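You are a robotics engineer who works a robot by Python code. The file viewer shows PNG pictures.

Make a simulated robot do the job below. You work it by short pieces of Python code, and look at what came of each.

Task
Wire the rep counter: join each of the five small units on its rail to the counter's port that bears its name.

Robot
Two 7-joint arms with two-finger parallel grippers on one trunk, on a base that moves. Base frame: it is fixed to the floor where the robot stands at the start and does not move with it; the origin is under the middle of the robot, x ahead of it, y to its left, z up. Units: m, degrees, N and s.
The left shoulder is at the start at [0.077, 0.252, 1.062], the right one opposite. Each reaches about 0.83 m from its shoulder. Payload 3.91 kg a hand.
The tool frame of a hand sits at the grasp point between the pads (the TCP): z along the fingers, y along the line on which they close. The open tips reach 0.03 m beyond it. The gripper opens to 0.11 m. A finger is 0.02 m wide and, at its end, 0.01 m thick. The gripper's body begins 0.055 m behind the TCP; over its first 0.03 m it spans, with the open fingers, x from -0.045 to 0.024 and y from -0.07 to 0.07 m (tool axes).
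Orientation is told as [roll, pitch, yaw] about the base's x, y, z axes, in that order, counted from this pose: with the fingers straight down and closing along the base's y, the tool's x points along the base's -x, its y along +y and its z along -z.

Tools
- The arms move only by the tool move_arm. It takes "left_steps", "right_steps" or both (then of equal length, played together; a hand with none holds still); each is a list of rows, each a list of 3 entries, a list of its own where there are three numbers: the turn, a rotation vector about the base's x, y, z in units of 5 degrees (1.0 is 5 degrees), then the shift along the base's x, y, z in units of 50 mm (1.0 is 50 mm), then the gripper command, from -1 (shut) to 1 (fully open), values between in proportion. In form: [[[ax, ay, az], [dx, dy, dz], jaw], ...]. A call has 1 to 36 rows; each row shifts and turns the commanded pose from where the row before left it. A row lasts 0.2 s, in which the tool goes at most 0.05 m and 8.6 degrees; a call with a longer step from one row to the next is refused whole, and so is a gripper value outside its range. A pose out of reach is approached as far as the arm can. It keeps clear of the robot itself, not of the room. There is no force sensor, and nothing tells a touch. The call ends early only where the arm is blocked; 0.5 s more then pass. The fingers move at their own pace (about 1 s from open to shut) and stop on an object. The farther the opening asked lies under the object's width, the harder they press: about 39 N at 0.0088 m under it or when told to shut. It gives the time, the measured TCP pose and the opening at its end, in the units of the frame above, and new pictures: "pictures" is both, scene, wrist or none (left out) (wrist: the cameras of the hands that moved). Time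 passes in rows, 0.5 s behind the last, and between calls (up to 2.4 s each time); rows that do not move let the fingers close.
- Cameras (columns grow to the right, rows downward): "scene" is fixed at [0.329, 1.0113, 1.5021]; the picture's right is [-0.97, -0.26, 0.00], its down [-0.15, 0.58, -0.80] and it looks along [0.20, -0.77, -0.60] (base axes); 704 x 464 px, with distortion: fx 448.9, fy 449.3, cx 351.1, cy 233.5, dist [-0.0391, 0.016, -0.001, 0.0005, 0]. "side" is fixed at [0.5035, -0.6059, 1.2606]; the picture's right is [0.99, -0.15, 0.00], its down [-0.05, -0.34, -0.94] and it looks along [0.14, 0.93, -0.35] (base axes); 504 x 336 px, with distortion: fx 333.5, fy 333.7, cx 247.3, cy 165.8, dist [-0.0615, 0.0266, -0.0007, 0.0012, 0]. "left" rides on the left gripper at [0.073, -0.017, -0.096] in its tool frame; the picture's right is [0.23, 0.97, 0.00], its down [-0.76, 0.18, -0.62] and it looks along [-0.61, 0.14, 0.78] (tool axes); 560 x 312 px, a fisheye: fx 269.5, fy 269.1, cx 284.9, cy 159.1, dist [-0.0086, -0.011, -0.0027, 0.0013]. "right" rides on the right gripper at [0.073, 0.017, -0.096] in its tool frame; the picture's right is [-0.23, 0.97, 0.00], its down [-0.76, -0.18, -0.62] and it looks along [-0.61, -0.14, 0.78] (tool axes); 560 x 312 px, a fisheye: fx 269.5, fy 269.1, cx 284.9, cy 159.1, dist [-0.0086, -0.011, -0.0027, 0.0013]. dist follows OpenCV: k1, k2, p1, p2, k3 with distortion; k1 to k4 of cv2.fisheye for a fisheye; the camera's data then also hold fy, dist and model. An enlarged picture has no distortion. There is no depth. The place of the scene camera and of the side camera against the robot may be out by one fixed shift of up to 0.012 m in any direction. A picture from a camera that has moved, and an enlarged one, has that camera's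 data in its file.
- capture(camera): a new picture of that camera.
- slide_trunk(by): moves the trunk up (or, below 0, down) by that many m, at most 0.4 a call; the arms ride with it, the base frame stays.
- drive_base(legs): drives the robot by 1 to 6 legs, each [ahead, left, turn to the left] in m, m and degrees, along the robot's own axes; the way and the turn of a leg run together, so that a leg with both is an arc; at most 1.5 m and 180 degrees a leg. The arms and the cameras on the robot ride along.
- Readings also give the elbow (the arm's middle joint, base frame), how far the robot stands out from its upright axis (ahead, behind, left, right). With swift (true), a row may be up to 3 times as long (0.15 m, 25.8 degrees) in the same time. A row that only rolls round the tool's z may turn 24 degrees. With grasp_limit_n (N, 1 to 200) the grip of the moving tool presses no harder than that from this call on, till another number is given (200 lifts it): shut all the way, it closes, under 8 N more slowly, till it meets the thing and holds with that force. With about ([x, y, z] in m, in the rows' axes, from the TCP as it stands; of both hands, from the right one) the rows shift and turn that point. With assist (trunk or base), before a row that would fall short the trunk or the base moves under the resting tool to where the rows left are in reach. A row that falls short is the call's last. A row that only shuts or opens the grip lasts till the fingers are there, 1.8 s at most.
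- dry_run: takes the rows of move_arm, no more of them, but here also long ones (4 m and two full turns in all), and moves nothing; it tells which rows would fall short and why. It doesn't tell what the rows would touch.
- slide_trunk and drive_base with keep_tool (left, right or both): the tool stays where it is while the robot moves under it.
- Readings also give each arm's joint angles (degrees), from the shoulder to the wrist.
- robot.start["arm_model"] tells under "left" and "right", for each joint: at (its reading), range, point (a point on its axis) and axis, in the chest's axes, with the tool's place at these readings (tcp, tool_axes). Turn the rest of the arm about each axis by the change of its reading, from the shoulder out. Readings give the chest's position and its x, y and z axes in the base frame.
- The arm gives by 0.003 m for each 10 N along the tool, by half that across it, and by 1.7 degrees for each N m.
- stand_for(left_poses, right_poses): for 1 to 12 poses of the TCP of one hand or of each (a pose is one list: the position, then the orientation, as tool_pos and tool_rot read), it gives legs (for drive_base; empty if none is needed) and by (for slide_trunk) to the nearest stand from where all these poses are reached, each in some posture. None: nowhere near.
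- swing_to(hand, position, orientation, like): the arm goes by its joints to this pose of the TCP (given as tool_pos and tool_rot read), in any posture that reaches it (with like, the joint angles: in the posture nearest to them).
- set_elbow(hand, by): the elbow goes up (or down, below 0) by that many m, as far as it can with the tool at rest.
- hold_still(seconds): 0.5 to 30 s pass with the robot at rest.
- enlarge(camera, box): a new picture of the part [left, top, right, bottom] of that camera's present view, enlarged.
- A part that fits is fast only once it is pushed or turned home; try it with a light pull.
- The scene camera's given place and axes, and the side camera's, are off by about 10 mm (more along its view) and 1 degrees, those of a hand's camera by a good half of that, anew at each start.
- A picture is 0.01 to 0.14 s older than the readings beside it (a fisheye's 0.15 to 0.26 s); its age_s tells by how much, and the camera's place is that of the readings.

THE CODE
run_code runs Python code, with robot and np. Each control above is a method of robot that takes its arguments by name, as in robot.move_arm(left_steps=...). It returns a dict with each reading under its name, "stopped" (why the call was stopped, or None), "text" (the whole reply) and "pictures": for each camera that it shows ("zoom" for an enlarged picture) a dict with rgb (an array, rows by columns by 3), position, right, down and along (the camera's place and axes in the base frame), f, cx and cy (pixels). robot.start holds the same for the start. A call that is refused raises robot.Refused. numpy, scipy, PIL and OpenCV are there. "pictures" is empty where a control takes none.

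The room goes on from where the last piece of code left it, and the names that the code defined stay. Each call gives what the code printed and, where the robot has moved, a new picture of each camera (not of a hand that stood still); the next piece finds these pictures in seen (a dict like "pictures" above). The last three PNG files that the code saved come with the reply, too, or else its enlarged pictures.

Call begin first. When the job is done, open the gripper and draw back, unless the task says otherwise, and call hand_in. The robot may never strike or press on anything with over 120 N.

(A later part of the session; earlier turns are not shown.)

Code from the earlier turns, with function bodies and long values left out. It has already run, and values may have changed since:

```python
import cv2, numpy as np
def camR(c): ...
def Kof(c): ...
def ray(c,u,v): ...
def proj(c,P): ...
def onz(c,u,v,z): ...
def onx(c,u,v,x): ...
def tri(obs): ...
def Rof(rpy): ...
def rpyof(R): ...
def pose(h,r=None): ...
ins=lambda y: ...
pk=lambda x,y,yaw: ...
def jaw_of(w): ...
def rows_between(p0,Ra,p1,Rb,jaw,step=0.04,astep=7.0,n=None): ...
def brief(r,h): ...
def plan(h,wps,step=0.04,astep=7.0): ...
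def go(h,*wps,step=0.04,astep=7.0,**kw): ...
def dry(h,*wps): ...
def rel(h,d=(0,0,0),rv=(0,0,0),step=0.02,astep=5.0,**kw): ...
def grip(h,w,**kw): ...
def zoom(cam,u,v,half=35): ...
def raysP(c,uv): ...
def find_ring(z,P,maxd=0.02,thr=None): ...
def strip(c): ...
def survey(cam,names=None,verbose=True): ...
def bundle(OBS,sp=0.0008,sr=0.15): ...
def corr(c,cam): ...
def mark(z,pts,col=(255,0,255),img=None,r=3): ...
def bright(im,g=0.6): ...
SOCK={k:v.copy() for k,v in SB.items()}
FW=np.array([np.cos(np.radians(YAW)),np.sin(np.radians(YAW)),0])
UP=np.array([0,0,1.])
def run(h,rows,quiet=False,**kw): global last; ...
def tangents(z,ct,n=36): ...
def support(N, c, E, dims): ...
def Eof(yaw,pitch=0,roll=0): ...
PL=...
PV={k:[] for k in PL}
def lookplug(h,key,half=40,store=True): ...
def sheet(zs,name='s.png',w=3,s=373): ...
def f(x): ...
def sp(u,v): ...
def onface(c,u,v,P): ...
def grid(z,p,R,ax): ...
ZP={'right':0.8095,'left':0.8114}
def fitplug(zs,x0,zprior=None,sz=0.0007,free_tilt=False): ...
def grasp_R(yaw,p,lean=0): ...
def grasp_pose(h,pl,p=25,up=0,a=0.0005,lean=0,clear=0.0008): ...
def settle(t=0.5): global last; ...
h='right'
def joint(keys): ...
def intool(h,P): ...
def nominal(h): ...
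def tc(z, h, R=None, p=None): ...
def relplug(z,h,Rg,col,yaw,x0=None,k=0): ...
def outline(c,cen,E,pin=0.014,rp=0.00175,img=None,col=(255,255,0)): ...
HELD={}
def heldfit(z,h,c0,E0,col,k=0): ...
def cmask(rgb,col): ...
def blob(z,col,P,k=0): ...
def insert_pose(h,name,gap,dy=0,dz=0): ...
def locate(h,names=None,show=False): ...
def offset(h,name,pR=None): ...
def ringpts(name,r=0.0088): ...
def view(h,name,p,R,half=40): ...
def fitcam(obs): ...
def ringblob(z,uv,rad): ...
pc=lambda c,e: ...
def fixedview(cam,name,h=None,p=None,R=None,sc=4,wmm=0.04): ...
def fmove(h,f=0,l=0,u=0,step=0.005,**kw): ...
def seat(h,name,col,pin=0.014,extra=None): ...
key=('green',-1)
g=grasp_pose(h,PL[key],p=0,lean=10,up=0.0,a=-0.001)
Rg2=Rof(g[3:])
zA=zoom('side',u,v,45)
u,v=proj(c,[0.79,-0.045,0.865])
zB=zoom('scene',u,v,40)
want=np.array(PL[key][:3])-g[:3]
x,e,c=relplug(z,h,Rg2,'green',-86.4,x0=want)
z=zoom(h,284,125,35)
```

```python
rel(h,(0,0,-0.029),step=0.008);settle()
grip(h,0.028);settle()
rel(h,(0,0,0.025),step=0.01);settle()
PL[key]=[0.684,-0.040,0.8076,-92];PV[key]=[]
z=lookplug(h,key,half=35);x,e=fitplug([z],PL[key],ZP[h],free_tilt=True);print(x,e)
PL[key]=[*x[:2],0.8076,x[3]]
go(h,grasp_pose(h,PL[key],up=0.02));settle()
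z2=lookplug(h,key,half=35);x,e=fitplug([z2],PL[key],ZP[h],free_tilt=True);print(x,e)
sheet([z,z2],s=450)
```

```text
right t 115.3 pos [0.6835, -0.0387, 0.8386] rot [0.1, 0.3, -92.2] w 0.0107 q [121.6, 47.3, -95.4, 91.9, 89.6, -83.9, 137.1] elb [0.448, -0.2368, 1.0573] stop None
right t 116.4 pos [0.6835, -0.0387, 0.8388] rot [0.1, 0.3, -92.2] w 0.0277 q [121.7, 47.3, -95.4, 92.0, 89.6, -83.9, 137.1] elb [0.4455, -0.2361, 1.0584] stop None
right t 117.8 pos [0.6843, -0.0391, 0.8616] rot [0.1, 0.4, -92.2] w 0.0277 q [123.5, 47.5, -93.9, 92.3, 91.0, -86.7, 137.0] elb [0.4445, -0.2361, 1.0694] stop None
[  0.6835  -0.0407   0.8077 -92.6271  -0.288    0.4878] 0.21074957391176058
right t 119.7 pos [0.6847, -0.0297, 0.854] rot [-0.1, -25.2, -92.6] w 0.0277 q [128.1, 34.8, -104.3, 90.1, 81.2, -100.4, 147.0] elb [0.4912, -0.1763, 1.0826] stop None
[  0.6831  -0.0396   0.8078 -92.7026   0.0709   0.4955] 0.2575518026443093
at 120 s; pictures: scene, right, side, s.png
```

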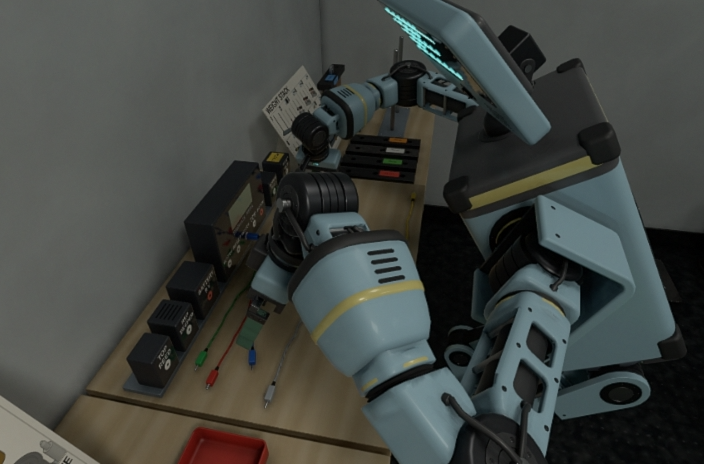

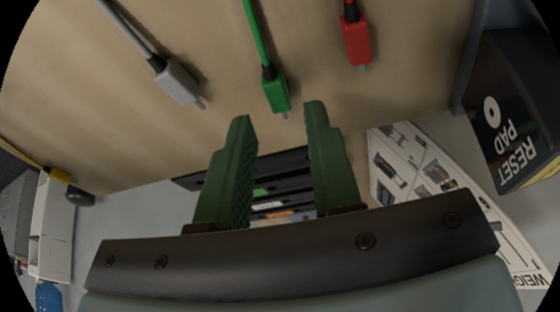

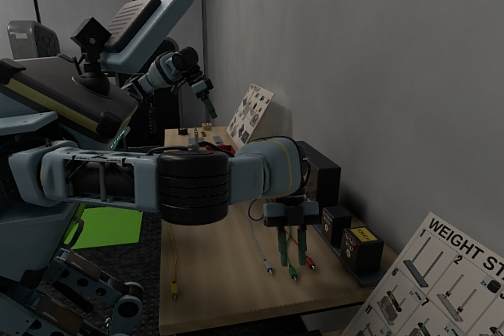

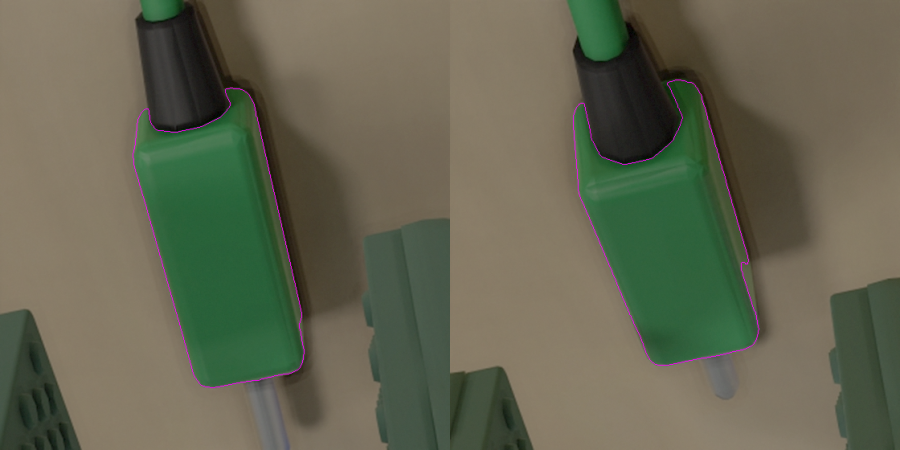

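```python
TGT={'right':np.array([-0.0012,-0.0007,0.0283])}
def center_on(h,col,yaw,up,p=25,tgt=None,k=0):
    R=grasp_R(yaw,p);tgt=TGT[h] if tgt is None else tgt;want=R@tgt
    c=tc(robot.capture(camera=h)['pictures'][h],h,R);u,v=proj(c,want-UP*up)
    z=zoom(h,u,v,35);x,e,c=relplug(z,h,R,col,yaw,x0=want-UP*up,k=k)
    print(' plug rel mm',((x[:3]-want)@Eof(yaw)*1000).round(2),'dyaw',round(x[3]-yaw,2),'rms',round(e,2))
    return x[:3]-want,x,c
def descend(h,col,yaw,up,p=25,tgt=None,k=0):
    d,x,c=center_on(h,col,yaw,up,p,tgt,k)
    assert np.linalg.norm(d+UP*up)<0.006
    rel(h,d*[1,1,0],step=0.005,quiet=True)
    rel(h,UP*(d[2]+0.003),step=0.006,quiet=True);settle()
    d,x,c=center_on(h,col,yaw,0.003,p,tgt,k)
    assert np.linalg.norm(d+UP*0.003)<0.004
    rel(h,d,step=0.002,quiet=True);settle()
    d,x,c=center_on(h,col,yaw,0.0,p,tgt,k)
    return x,c
def take(h,col,yaw,x,p=25,hcol=None):
    R=grasp_R(yaw,p);cen=R.T@x[:3];E=R.T@Eof(yaw);cen[1]=TGT[h][1]-0.0003
    grip(h,0.0);settle();rel(h,(0,0,0.04),step=0.01);settle()
    u,v=proj(tc(robot.capture(camera=h)['pictures'][h],h),cen);z=zoom(h,u,v,35)
    HELD[h]=dict(c=cen,E=E,col=col,pin=0.010 if col=='red' else 0.014)
    i1=outline(tc(z,h),cen,E)
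    try:
        c2,E2=heldfit(z,h,cen,E,hcol or col);print(c2)
    except Exception as ex: print(ex);c2,E2=cen,E
    return z,c2,E2,i1,outline(tc(z,h),c2,E2)
yaw=PL[key][3]
x,c=descend(h,'green',yaw,0.02)
z,c2,E2,i1,i2=take(h,'green',yaw,x,hcol='green2')
sheet([c,i1,i2],s=480)
```

```text
plug rel mm [ -2.81   0.33 -21.36] dyaw -0.06 rms 0.32
 plug rel mm [ 0.84  0.23 -3.1 ] dyaw -0.06 rms 0.5
 plug rel mm [-0.37 -0.23  0.57] dyaw -0.05 rms 0.52
right t 124.2 pos [0.6854, -0.0278, 0.832] rot [-0.1, -25.2, -92.5] w 0.0108 q [125.7, 34.2, -104.6, 89.3, 79.6, -98.7, 147.6] elb [0.488, -0.1725, 1.0681] stop None
right t 125.9 pos [0.6851, -0.0273, 0.8729] rot [-0.1, -25.1, -92.5] w 0.0107 q [129.2, 34.7, -103.2, 90.1, 82.2, -102.0, 146.7] elb [0.4891, -0.1774, 1.0906] stop None
held shift mm [-0.3395 -0.1047  0.7639] pitch 1.35 n 54 rms 0.093
[-0.0014 -0.0011  0.0284]
at 126 s; pictures: scene, right, side, s.png
```

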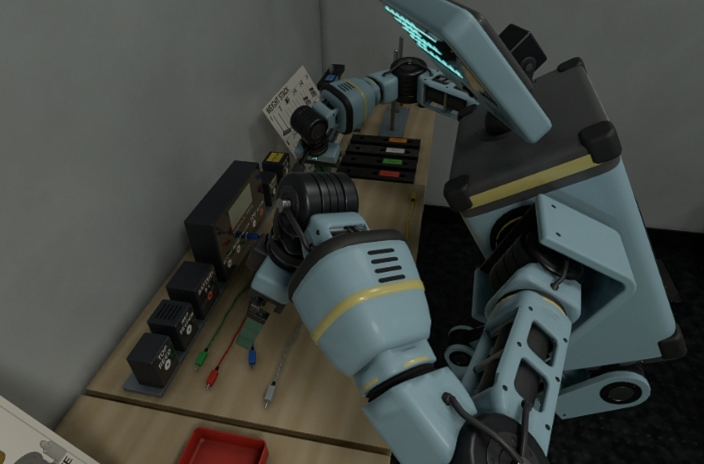

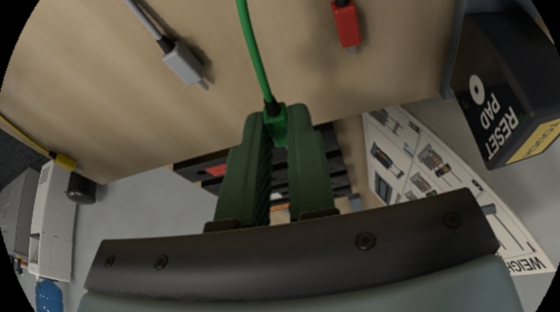

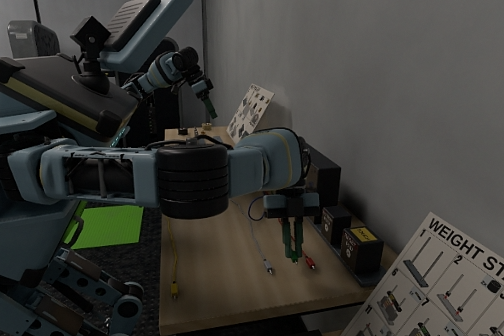

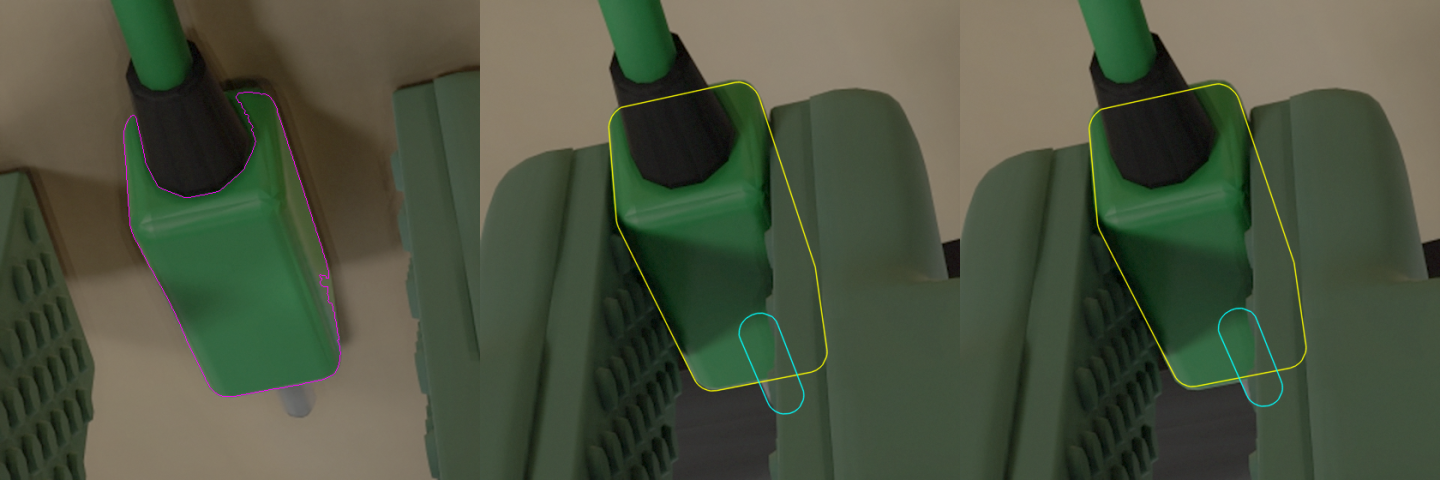

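```python
AIM={'right':np.array([0.0002,0.0005]),'left':np.array([0.0,0.0])}
def align(h,name,gap=0.003,n=4,tol=0.0004):
    for i in range(n):
        o,p,R=offset(h,name);e=o[1:]-AIM[h]
        if np.abs(e).max()<tol and abs(o[0]+gap)<0.0012: break
        assert np.abs(e).max()<0.006 and o[0]<0
        if i<n-1: fmove(h,(-gap-o[0]) if abs(o[0]+gap)>0.0008 else 0,-e[0],-e[1])
    return o,p,R
def show(h,name,p,R,cam=None):
    im,z=view(h,name,p,R);im2,d=fixedview(cam or 'side',name,h,p,R,wmm=0.03);sheet([im,im2,d],s=480);return z
go(h,[0.68,-0.01,0.91,0,-25,-70],[0.68,0.10,0.93,0,-25,-25],[0.69,0.21,0.92,0,-25,3.6],step=0.025,astep=6)
```

```text
right t 130.3 pos [0.6895, 0.2098, 0.9199] rot [0.0, -25.0, 3.8] w 0.0109 q [131.3, 18.8, -97.3, 97.9, 73.7, -78.6, 78.2] elb [0.5193, -0.0885, 1.1149] stop None
at 130 s; pictures: scene, right, side
```

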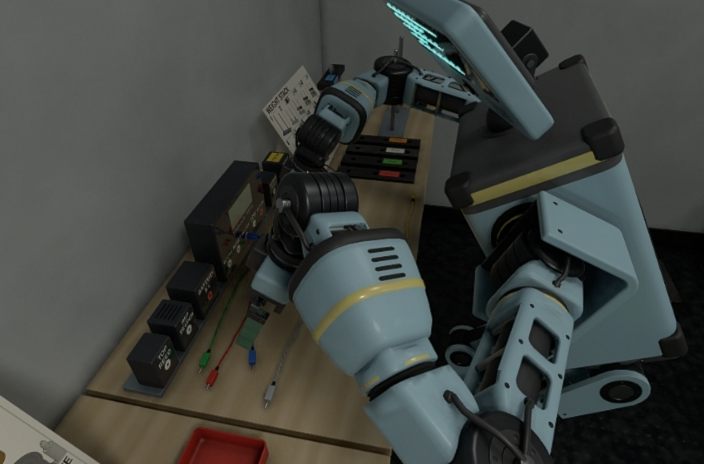

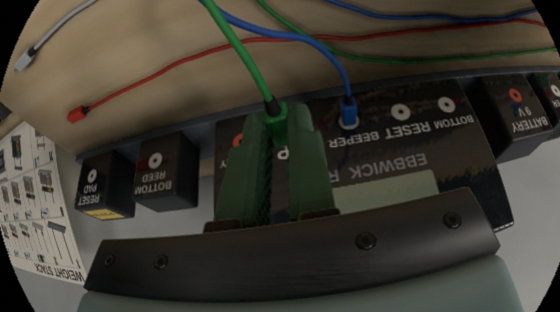

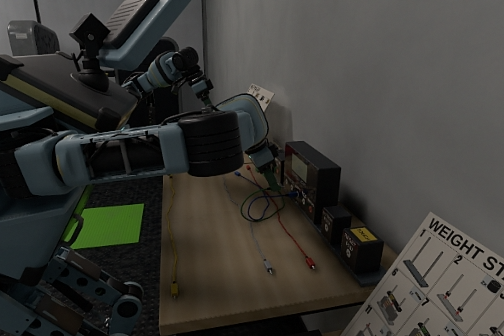

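```python
go(h,insert_pose(h,'pTOP',0.012,dz=0.04),insert_pose(h,'pTOP',0.010),step=0.015);settle()
o,p,R=align(h,'pTOP');z=show(h,'pTOP',p,R)
```

```text
right t 132.6 pos [0.7393, 0.2125, 0.8691] rot [0.1, -25.0, 3.2] w 0.0108 q [125.6, 14.8, -99.7, 85.3, 70.3, -72.7, 72.2] elb [0.5265, -0.0651, 1.083] stop None
 rings ['uBOTTOM', 'pRESET', 'pBOTTOM'] corr mm [-0.8 -1.   0. ] deg [-0.12 -0.01 -0.12] rms 0.14
 tip-socket mm (fwd,left,up) [-9.76  0.96 -1.37] axis yaw,pitch [-0.4  -0.09]
 rings ['uBOTTOM', 'pRESET', 'pBOTTOM'] corr mm [-0.4  0.1  0.4] deg [-0.05 -0.    0.03] rms 0.13
 tip-socket mm (fwd,left,up) [-3.56  0.75  1.28] axis yaw,pitch [-0.43 -0.1 ]
 rings ['uBOTTOM', 'pRESET', 'pBOTTOM'] corr mm [0.7 0.1 1. ] deg [-0.05 -0.01  0.  ] rms 0.24
 tip-socket mm (fwd,left,up) [-3.42 -0.27  1.27] axis yaw,pitch [-0.41 -0.04]
 rings ['uBOTTOM', 'pRESET', 'pBOTTOM'] corr mm [-0.4  1.  -0.4] deg [0.07 0.01 0.05] rms 0.44
 tip-socket mm (fwd,left,up) [-3.66  0.55  0.16] axis yaw,pitch [-0.39 -0.14]
at 136 s; pictures: scene, right, side, s.png
```

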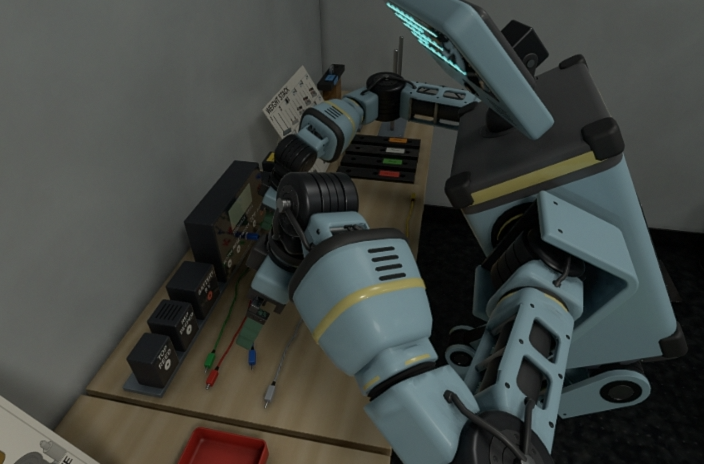

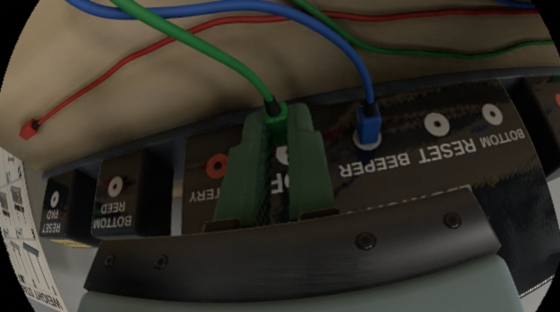

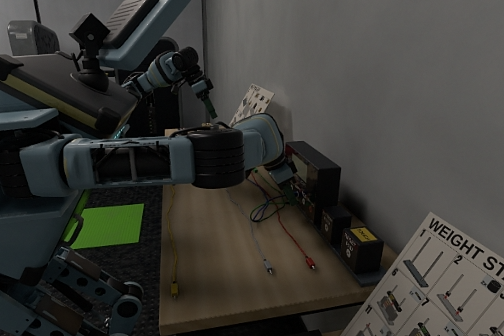

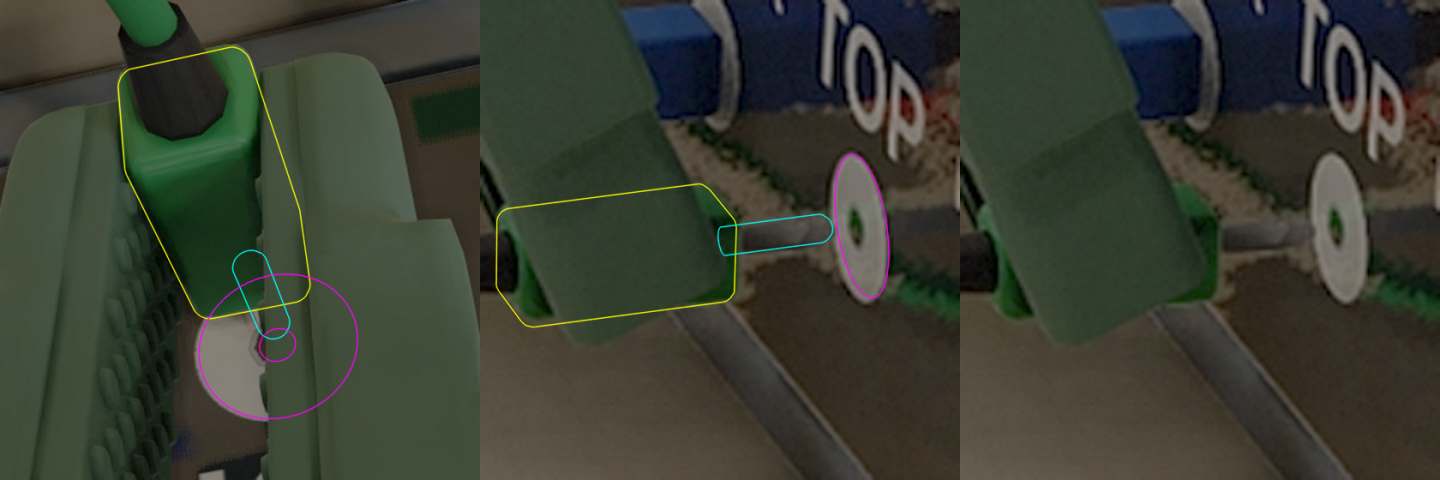

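```python
def push(h,name,o):
    full=HELD[h]['pin']-0.0012;cmd=o[0]
    d=0.0035-o[0];fmove(h,d,step=0.002);cmd+=d
    o,p,R=offset(h,name)
    if o[0]<0.0015: print('NOT ENTERED');return o,p,R,cmd
    prev=o[0]
    for i in range(7):
        d=0.004 if cmd<full-0.002 else 0.0025
        fmove(h,d,step=0.002);cmd+=d
        o,p,R=offset(h,name);print('  cmd',round(cmd*1000,1))
        if o[0]>full-0.0008 and o[0]-prev<0.0004: break
        if cmd-o[0]>0.007: print('LAG');break
        prev=o[0]
    return o,p,R,cmd
o,p,R,cmd=push(h,'pTOP',o);z=show(h,'pTOP',p,R)
```

```text
rings ['uBOTTOM', 'pBATT', 'pRESET', 'pBOTTOM'] corr mm [1.2 1.6 0.7] deg [-0.05 -0.01 -0.06] rms 0.2
 tip-socket mm (fwd,left,up) [2.65 0.09 0.74] axis yaw,pitch [-0.54 -0.1 ]
 rings ['uBOTTOM', 'pBATT', 'pRESET', 'pBOTTOM'] corr mm [1.  1.9 0.6] deg [-0.02 -0.01 -0.05] rms 0.11
 tip-socket mm (fwd,left,up) [ 5.97 -0.01  0.74] axis yaw,pitch [-0.46 -0.16]
  cmd 7.5
 rings ['uBOTTOM', 'pBATT', 'pRESET', 'pBOTTOM'] corr mm [ 0.8  1.1 -0.6] deg [-0.09 -0.01 -0.11] rms 0.17
 tip-socket mm (fwd,left,up) [8.21 0.01 0.77] axis yaw,pitch [-0.5  -0.45]
  cmd 11.5
 rings ['uBOTTOM', 'pBATT', 'pRESET', 'pBOTTOM'] corr mm [ 0.4 -0.   0.7] deg [-0.11 -0.01 -0.05] rms 0.17
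 tip-socket mm (fwd,left,up) [11.34 -0.01  0.73] axis yaw,pitch [-0.51 -0.44]
  cmd 14.0
 rings ['uBOTTOM', 'pBATT', 'pRESET', 'pBOTTOM'] corr mm [-0.   0.1  0.3] deg [-0.04 -0.   -0.09] rms 0.28
 tip-socket mm (fwd,left,up) [13.01  0.01  0.7 ] axis yaw,pitch [-0.5 -0.6]
  cmd 16.5
 rings ['uBOTTOM', 'pBATT', 'pRESET', 'pBOTTOM'] corr mm [ 0.6 -0.6 -0.1] deg [-0.02 -0.   -0.04] rms 0.22
 tip-socket mm (fwd,left,up) [13.02  0.02  0.69] axis yaw,pitch [-0.54 -0.72]
  cmd 19.0
at 145 s; pictures: scene, right, side, s.png
```

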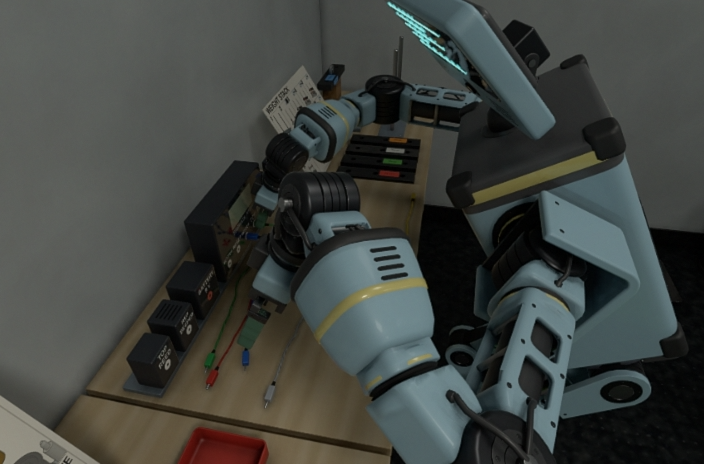

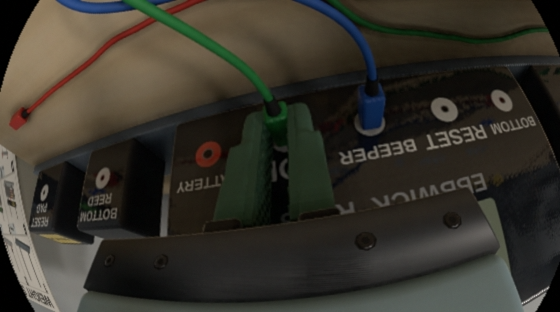

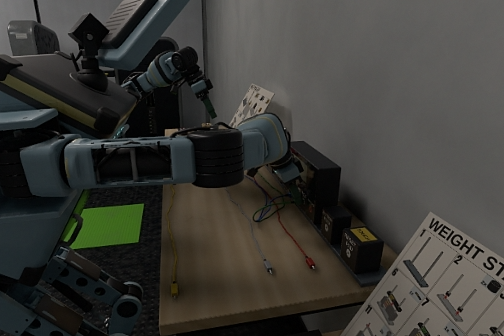

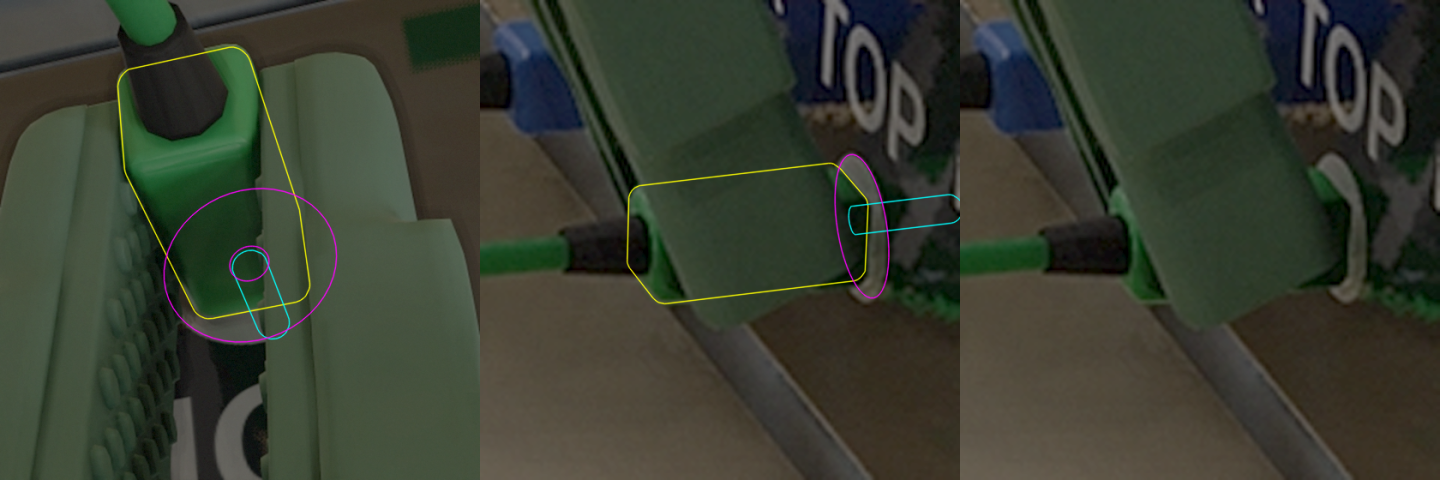

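```python
def release(h,o,cmd):
    fmove(h,-(cmd-o[0]-0.0015),step=0.002)
    grip(h,0.028);settle()
    rel(h,-FW*0.008+UP*0.05,step=0.015);settle()
release(h,o,cmd)
im2,d1=fixedview('side','pTOP',wmm=0.045)
key=('red',-1);PL[key]=[0.731,-0.0133,0.8076,-86.5]
go(h,[0.71,0.20,0.97,0,-25,3.6],[0.69,0.08,0.97,0,-25,-45],[0.71,0.0,0.93,0,-25,-86.4]);settle()
z=lookplug(h,key,half=40,store=False);x,e=fitplug([z],PL[key],ZP[h]);print(x,e)
sheet([d1,z],s=450)
```

```text
right t 146.7 pos [0.7632, 0.2127, 0.8703] rot [0.0, -24.9, 3.3] w 0.0274 q [124.6, 12.9, -98.6, 78.3, 71.2, -71.8, 67.1] elb [0.527, -0.0537, 1.0763] stop None
right t 148.4 pos [0.7543, 0.2129, 0.9198] rot [0.0, -24.9, 3.2] w 0.0274 q [129.7, 13.9, -96.4, 81.0, 75.2, -76.0, 66.9] elb [0.5253, -0.0633, 1.1066] stop None
right t 152.4 pos [0.7089, -0.0003, 0.9309] rot [-0.2, -24.8, -86.5] w 0.0274 q [132.2, 29.2, -100.9, 83.5, 83.5, -104.4, 138.2] elb [0.4988, -0.1446, 1.1199] stop None
[  0.732   -0.0118   0.8103 -86.6061  -0.0007   0.0019] 0.8217322254568276
at 153 s; pictures: scene, right, side, s.png
```

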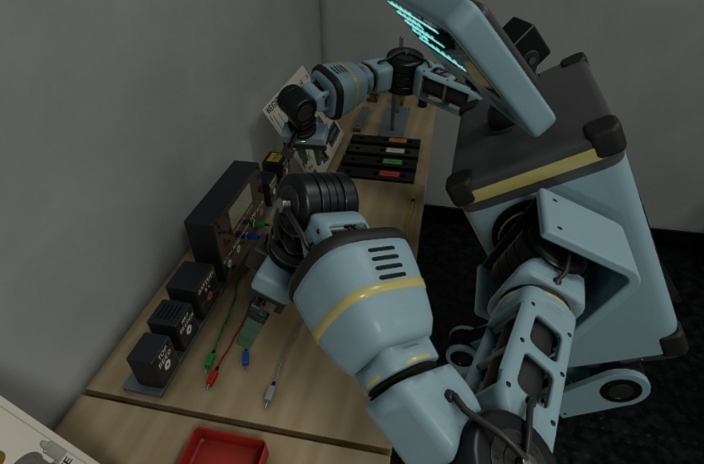

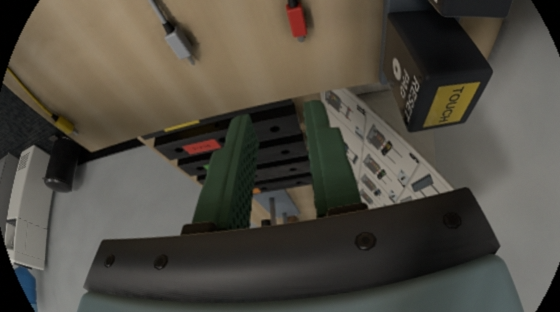

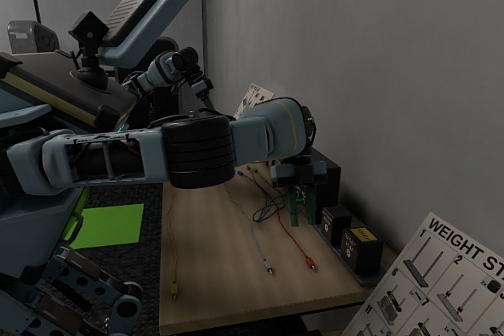

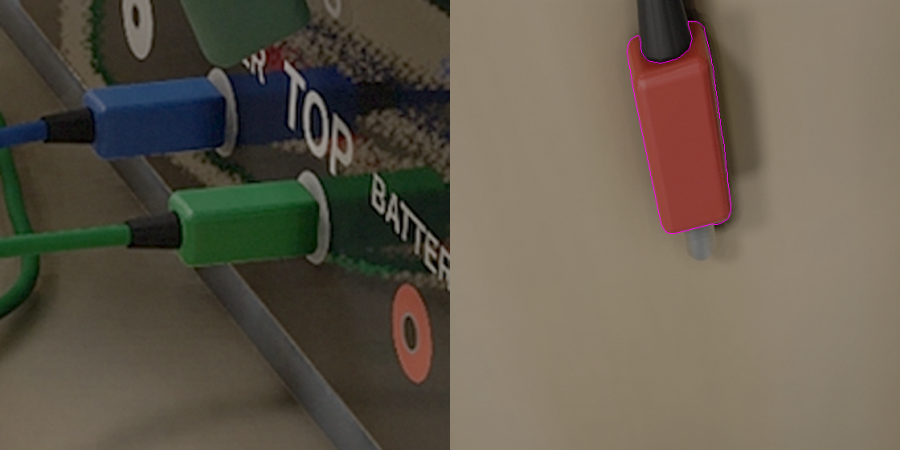

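```python
PL[key]=[0.7315,-0.013,0.8076,-86.5];yaw=-86.5
go(h,grasp_pose(h,PL[key],up=0.05),grasp_pose(h,PL[key],up=0.02),step=0.02);settle()
z=lookplug(h,key,half=35);print(fitplug([z],PL[key]))
x,c=descend(h,'red',yaw,0.02);print(pose(h)[0])
sheet([c,outline(c,x[:3],Eof(x[3]),0.010,0.00275)],s=500)
```

```text
right t 154.3 pos [0.7319, -0.0009, 0.8519] rot [-0.1, -25.0, -86.3] w 0.0274 q [125.0, 26.5, -102.3, 76.9, 77.9, -98.2, 136.5] elb [0.5092, -0.1313, 1.0771] stop None
(array([  0.7308,  -0.0138,   0.8084, -86.3369,   0.0026,   0.0037]), np.float64(0.44558531204290197))
 plug rel mm [ -1.06  -0.61 -18.7 ] dyaw -0.03 rms 0.43
 plug rel mm [-0.51  0.6  -3.2 ] dyaw 0.39 rms 4.73
 plug rel mm [-0.52 -0.29 -0.82] dyaw 1.24 rms 5.19
[0.7326 0.0015 0.8352]
at 158 s; pictures: scene, right, side, s.png
```

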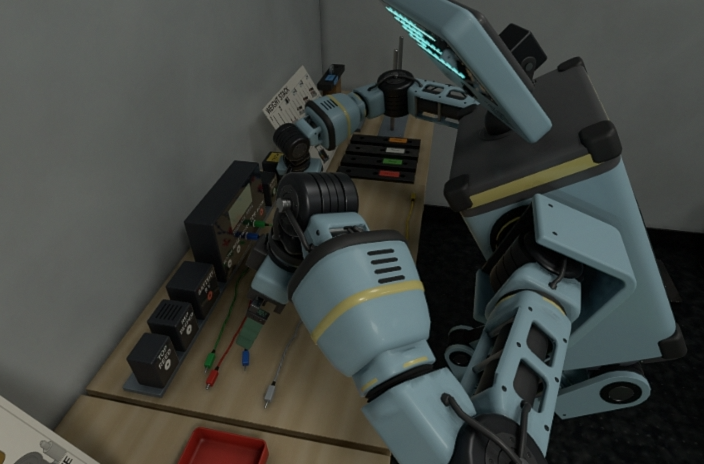

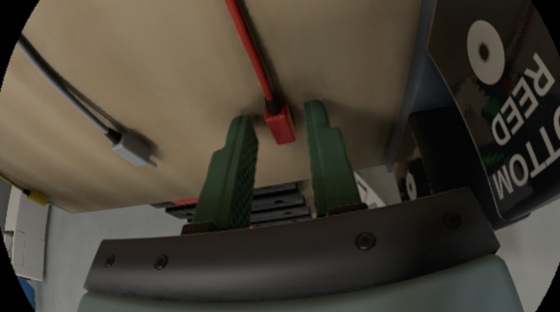

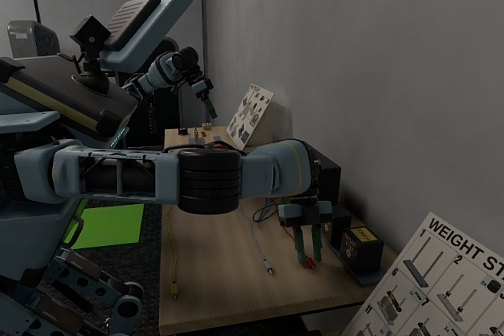

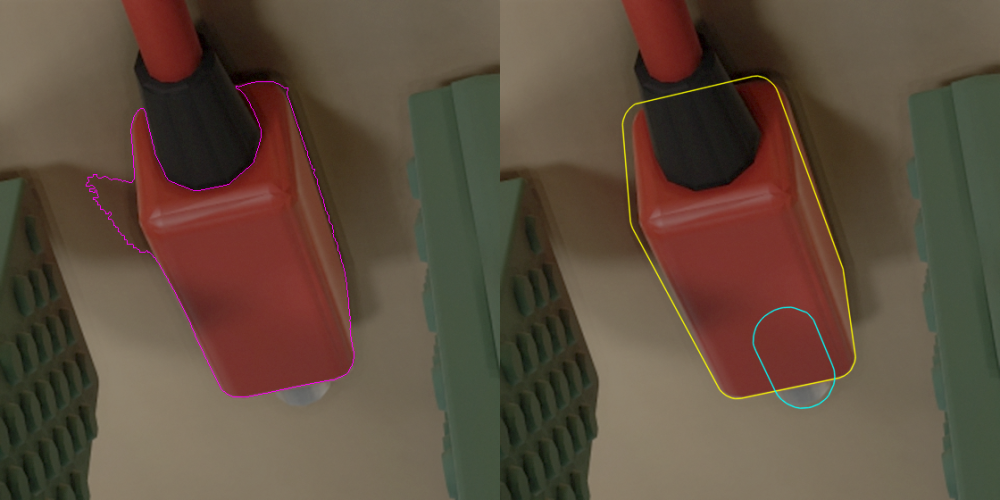

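```python
_cm=cmask
def cmask(rgb,col):
    if col!='red': return _cm(rgb,col)
    im=cv2.GaussianBlur(rgb,(0,0),1.0).astype(np.float32)+2;r,g,b=im[...,0],im[...,1],im[...,2]
    m=((r>1.75*g)&(r>40))|((r>2.5*g)&(r>18))
    return cv2.morphologyEx(m.astype(np.uint8),cv2.MORPH_OPEN,np.ones((3,3),np.uint8))
d,x,c=center_on(h,'red',yaw,0.0)
if np.linalg.norm(d)>0.0008 and np.linalg.norm(d)<0.004:
    rel(h,d,step=0.002);settle();d,x,c=center_on(h,'red',yaw,0.0)
i0=outline(c,x[:3],Eof(x[3]),0.010,0.00275)
z,c2,E2,i1,i2=take(h,'red',yaw,x)
sheet([c,i0,i1,i2],w=4,s=380)
```

```text
plug rel mm [ 1.49 -0.32 -2.04] dyaw 0.13 rms 0.35
right t 158.8 pos [0.732, -0.0014, 0.8307] rot [-0.1, -25.0, -86.3] w 0.0274 q [124.5, 26.1, -104.5, 76.5, 78.2, -95.8, 137.1] elb [0.5085, -0.1344, 1.0684] stop None
 plug rel mm [-0.57 -0.65  0.72] dyaw 0.14 rms 0.35
right t 160.1 pos [0.732, -0.0014, 0.8307] rot [-0.1, -25.0, -86.3] w 0.0105 q [124.5, 26.1, -104.5, 76.5, 78.2, -95.8, 137.1] elb [0.5085, -0.1344, 1.0684] stop None
right t 161.8 pos [0.7323, -0.0, 0.8717] rot [-0.1, -25.0, -86.3] w 0.011 q [127.6, 26.7, -102.2, 77.5, 79.7, -99.7, 136.0] elb [0.5057, -0.1347, 1.0846] stop None
held shift mm [-0.3185  0.0443  0.3077] pitch -0.2 n 54 rms 0.075
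[-0.0013 -0.001   0.0277]
at 162 s; pictures: scene, right, side, s.png
```

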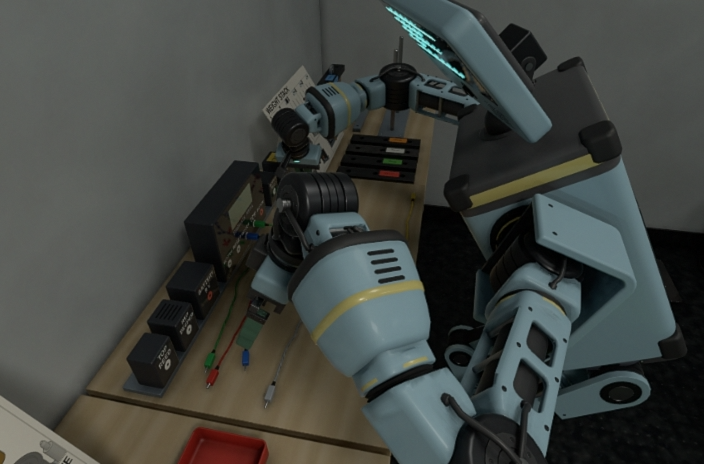

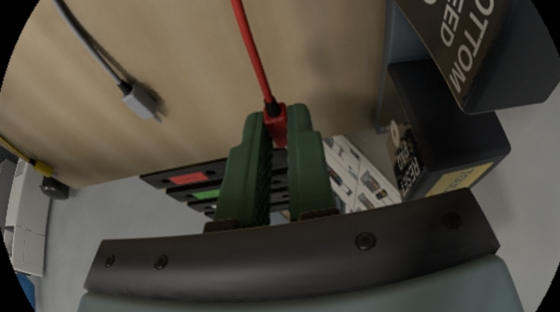

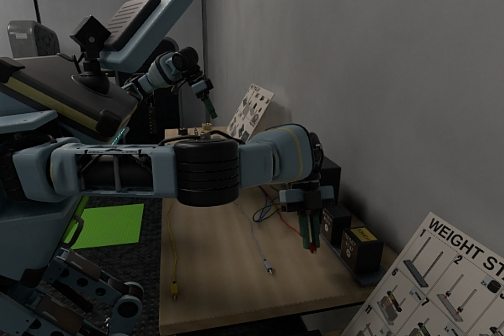

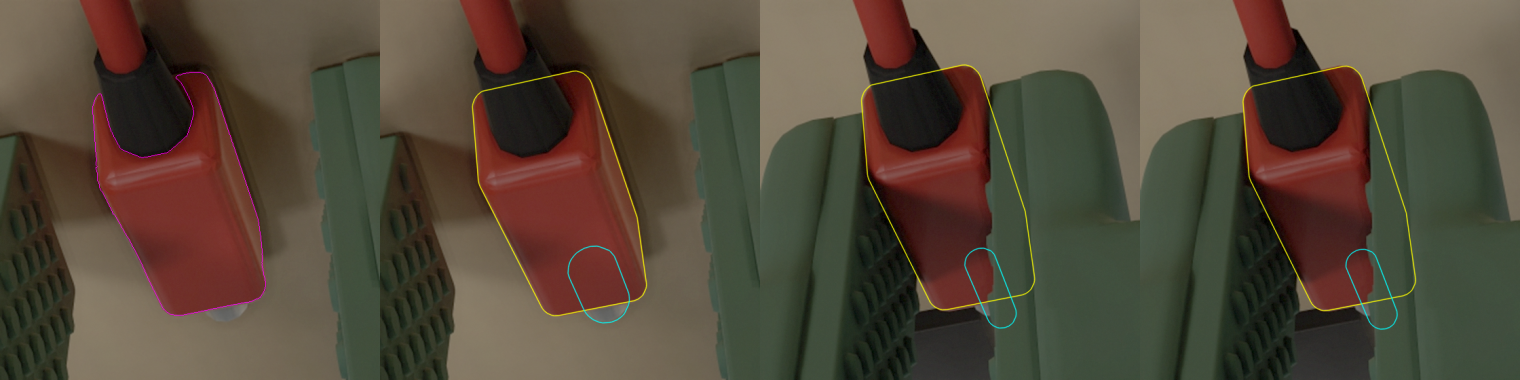

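```python
HELD[h].update(c=c2,E=E2)
go(h,[0.71,0.01,0.91,0,-25,-70],[0.69,0.08,0.93,0,-25,-25],[0.71,0.16,0.92,0,-25,3.6],step=0.025,astep=6)
```

```text
right t 166.0 pos [0.7106, 0.1596, 0.9195] rot [0.2, -25.0, 3.5] w 0.0106 q [132.2, 25.6, -98.3, 98.4, 74.7, -76.2, 72.5] elb [0.5078, -0.1287, 1.1126] stop None
at 166 s; pictures: scene, right, side
```

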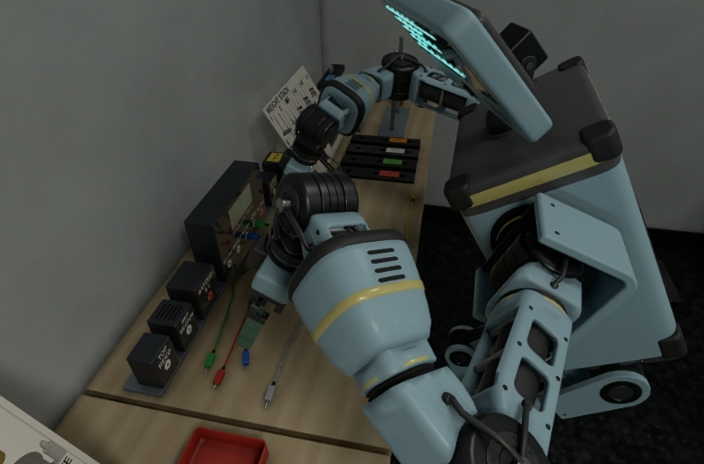

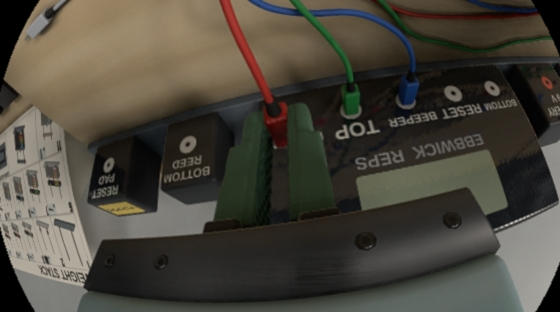

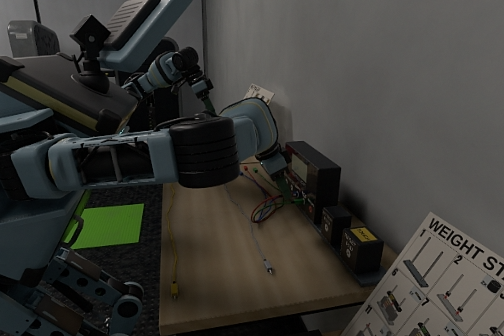

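```python
go(h,insert_pose(h,'pBATT',0.012,dz=0.04),insert_pose(h,'pBATT',0.010),step=0.015);settle()
o,p,R=align(h,'pBATT',n=5);z=show(h,'pBATT',p,R)
```

```text
right t 167.6 pos [0.7432, 0.1636, 0.87] rot [0.2, -25.0, 3.3] w 0.0103 q [127.4, 22.4, -100.8, 89.9, 71.4, -70.9, 69.3] elb [0.5126, -0.1085, 1.0904] stop None
 rings ['uBOTTOM', 'pRESET', 'pBOTTOM'] corr mm [1.2 1.3 0.1] deg [ 0.   -0.    0.01] rms 0.09
 tip-socket mm (fwd,left,up) [-11.68   0.76   1.64] axis yaw,pitch [-0.28  0.18]
 rings ['uRESET', 'uBOTTOM', 'pRESET'] corr mm [-0.5  0.8 -0.1] deg [-0.01  0.    0.06] rms 0.08
 tip-socket mm (fwd,left,up) [-3.47  0.63 -0.33] axis yaw,pitch [-0.24  0.05]
 rings ['uRESET', 'uBOTTOM', 'pRESET', 'pBOTTOM'] corr mm [-0.2  0.6  0.5] deg [-0.01 -0.    0.06] rms 0.12
 tip-socket mm (fwd,left,up) [-3.47  0.65  0.68] axis yaw,pitch [-0.24  0.26]
 rings ['uRESET', 'uBOTTOM', 'pRESET', 'pBOTTOM'] corr mm [-0.2 -0.  -0.1] deg [ 0.01  0.   -0.02] rms 0.09
 tip-socket mm (fwd,left,up) [-3.29 -0.34  0.65] axis yaw,pitch [-0.28  0.15]
 rings ['uRESET', 'uBOTTOM', 'pRESET', 'pBOTTOM'] corr mm [-0.2 -0.  -0.1] deg [ 0.01  0.   -0.02] rms 0.06
 tip-socket mm (fwd,left,up) [-3.3  -0.33  0.63] axis yaw,pitch [-0.27  0.16]
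at 172 s; pictures: scene, right, side, s.png
```

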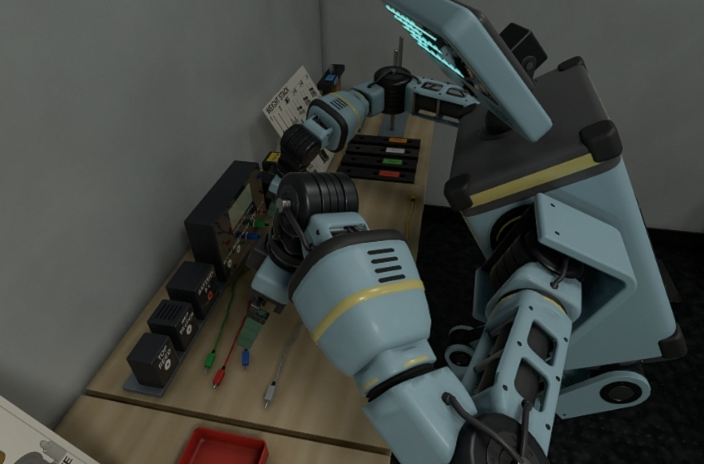

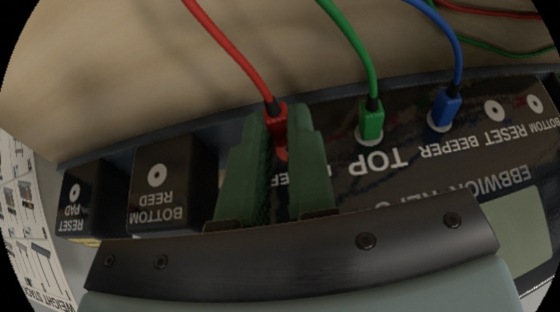

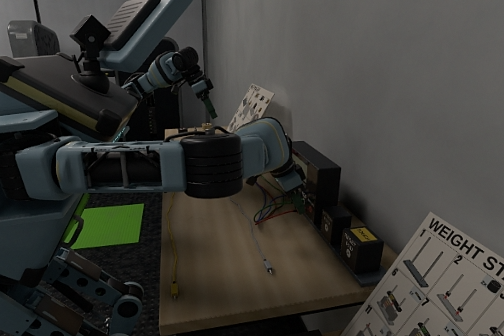

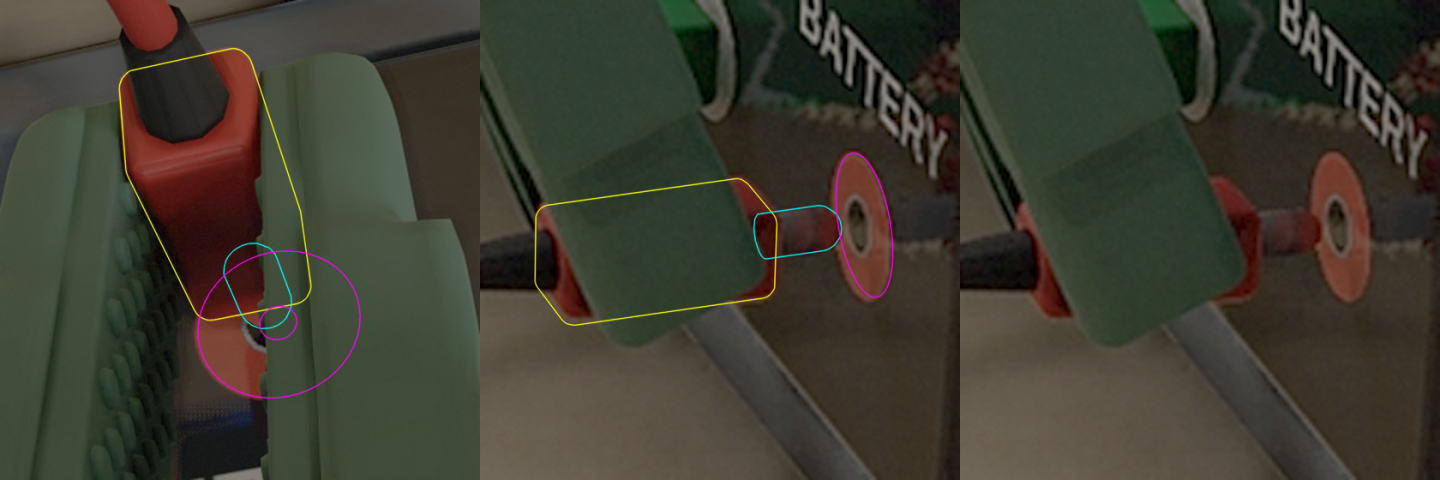

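```python
o,p,R,cmd=push(h,'pBATT',o);z=show(h,'pBATT',p,R)
```

```text
rings ['uRESET', 'uBOTTOM', 'pRESET'] corr mm [ 0.9  1.  -0.9] deg [-0.04 -0.    0.04] rms 0.02
 tip-socket mm (fwd,left,up) [1.67 0.   0.61] axis yaw,pitch [-0.32 -0.07]
 rings ['uRESET', 'uBOTTOM', 'pRESET'] corr mm [ 1.4  0.4 -1. ] deg [-0.02 -0.   -0.02] rms 0.05
 tip-socket mm (fwd,left,up) [ 3.64 -0.02  0.61] axis yaw,pitch [-0.26 -0.38]
  cmd 7.5
 rings ['uRESET', 'uBOTTOM', 'pRESET'] corr mm [-0.1  0.9  0.1] deg [-0.04 -0.    0.03] rms 0.03
 tip-socket mm (fwd,left,up) [ 6.65 -0.02  0.57] axis yaw,pitch [-0.37 -0.49]
  cmd 10.0
 rings ['uRESET', 'uBOTTOM', 'pRESET'] corr mm [-0.1  0.2 -0.2] deg [ 0.07  0.01 -0.08] rms 0.09
 tip-socket mm (fwd,left,up) [ 8.77 -0.07  0.56] axis yaw,pitch [-0.32 -0.46]
  cmd 12.5
 rings ['uRESET', 'uBOTTOM', 'pRESET'] corr mm [-0.7 -0.   0.8] deg [ 0.03  0.   -0.03] rms 0.05
 tip-socket mm (fwd,left,up) [ 8.96 -0.02  0.55] axis yaw,pitch [-0.29 -0.64]
  cmd 15.0
at 179 s; pictures: scene, right, side, s.png
```

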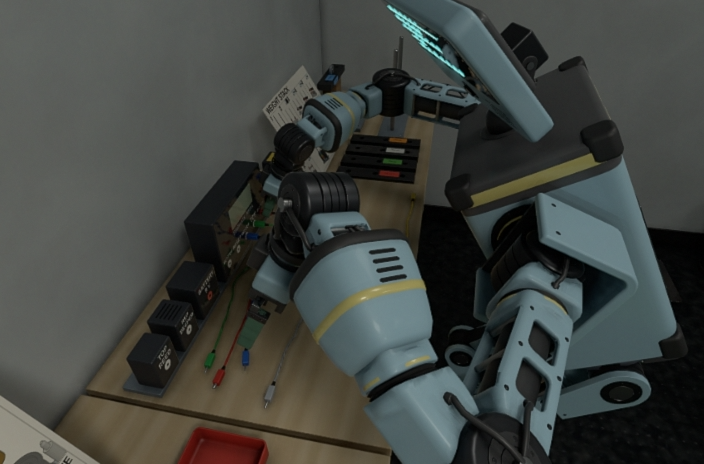

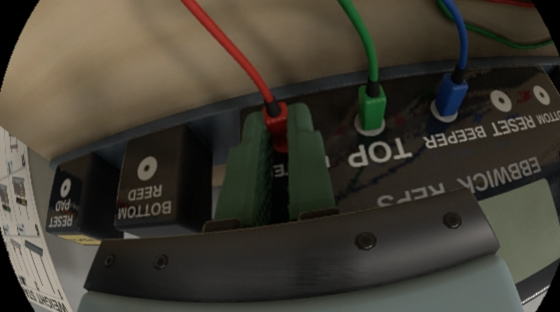

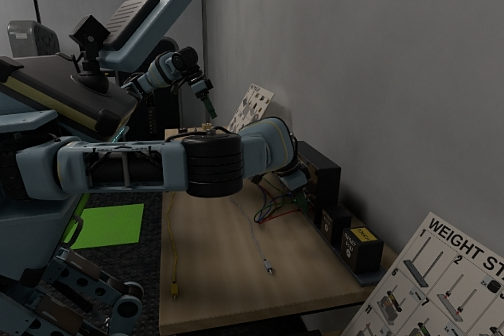

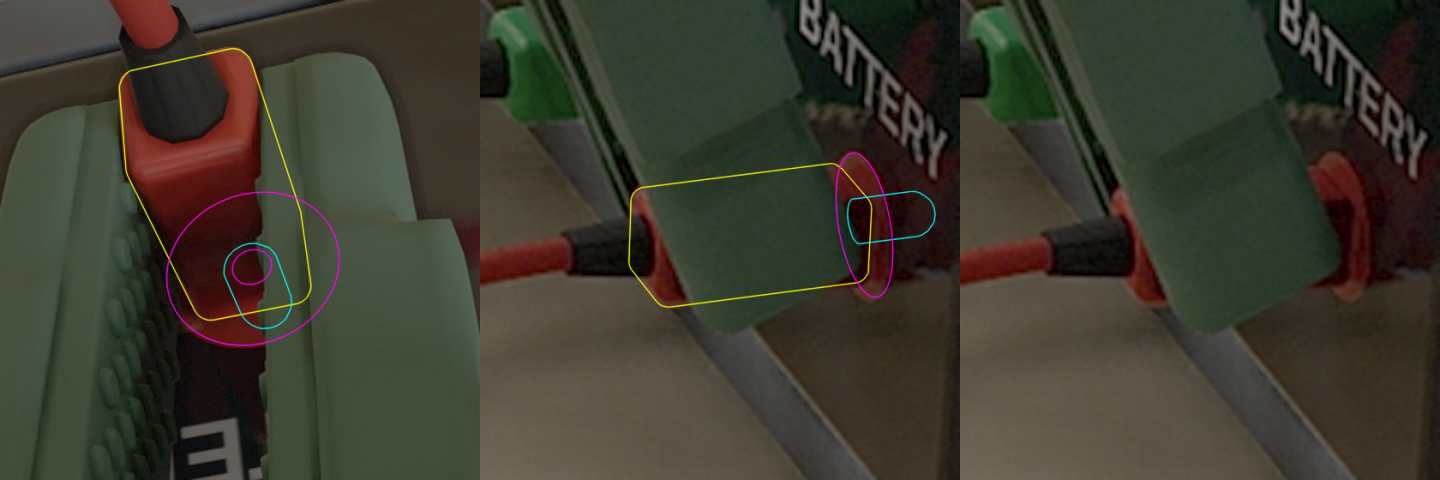

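```python
fmove(h,-(cmd-o[0]-0.001),step=0.002)
o0,p,R=offset(h,'pBATT')
grip(h,0.0,grasp_limit_n=1.5);settle(1.0)
za=zoom(h,284,135,40);_,da=fixedview('side','pBATT',wmm=0.03)
fmove(h,-0.004,step=0.001)
o1,p,R=offset(h,'pBATT')
zb=zoom(h,284,135,40);_,db=fixedview('side','pBATT',wmm=0.03)
grip(h,0.028,grasp_limit_n=200);settle()
rel(h,-FW*0.004+UP*0.05,step=0.015);settle()
_,dc=fixedview('side','pBATT',wmm=0.03)
sheet([da,db,dc],s=480)
```

```text
rings ['uBOTTOM', 'pRESET'] corr mm [-0.5  1.1 -0.3] deg [-0.09 -0.    0.08] rms 0.03
 tip-socket mm (fwd,left,up) [ 8.97 -0.11  0.58] axis yaw,pitch [-0.31 -0.07]
right t 180.8 pos [0.7641, 0.1642, 0.8698] rot [0.0, -24.8, 3.2] w 0.0115 q [126.4, 20.4, -99.8, 84.0, 72.2, -70.5, 65.3] elb [0.5212, -0.097, 1.0822] stop None
 rings ['uRESET', 'uBOTTOM', 'pRESET'] corr mm [0.2 0.6 0.2] deg [ 0.06  0.   -0.05] rms 0.08
 tip-socket mm (fwd,left,up) [7.71 0.03 0.73] axis yaw,pitch [-0.21  0.14]
right t 184.2 pos [0.7585, 0.1637, 0.8693] rot [-0.1, -25.1, 3.5] w 0.0275 q [126.4, 20.8, -99.8, 85.2, 71.7, -70.7, 66.0] elb [0.5181, -0.1013, 1.0832] stop None
right t 185.9 pos [0.7562, 0.1641, 0.9216] rot [-0.1, -25.0, 3.5] w 0.0275 q [131.5, 21.2, -97.8, 85.9, 76.4, -74.6, 64.3] elb [0.5164, -0.1015, 1.1109] stop None
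at 186 s; pictures: scene, right, side, s.png
```

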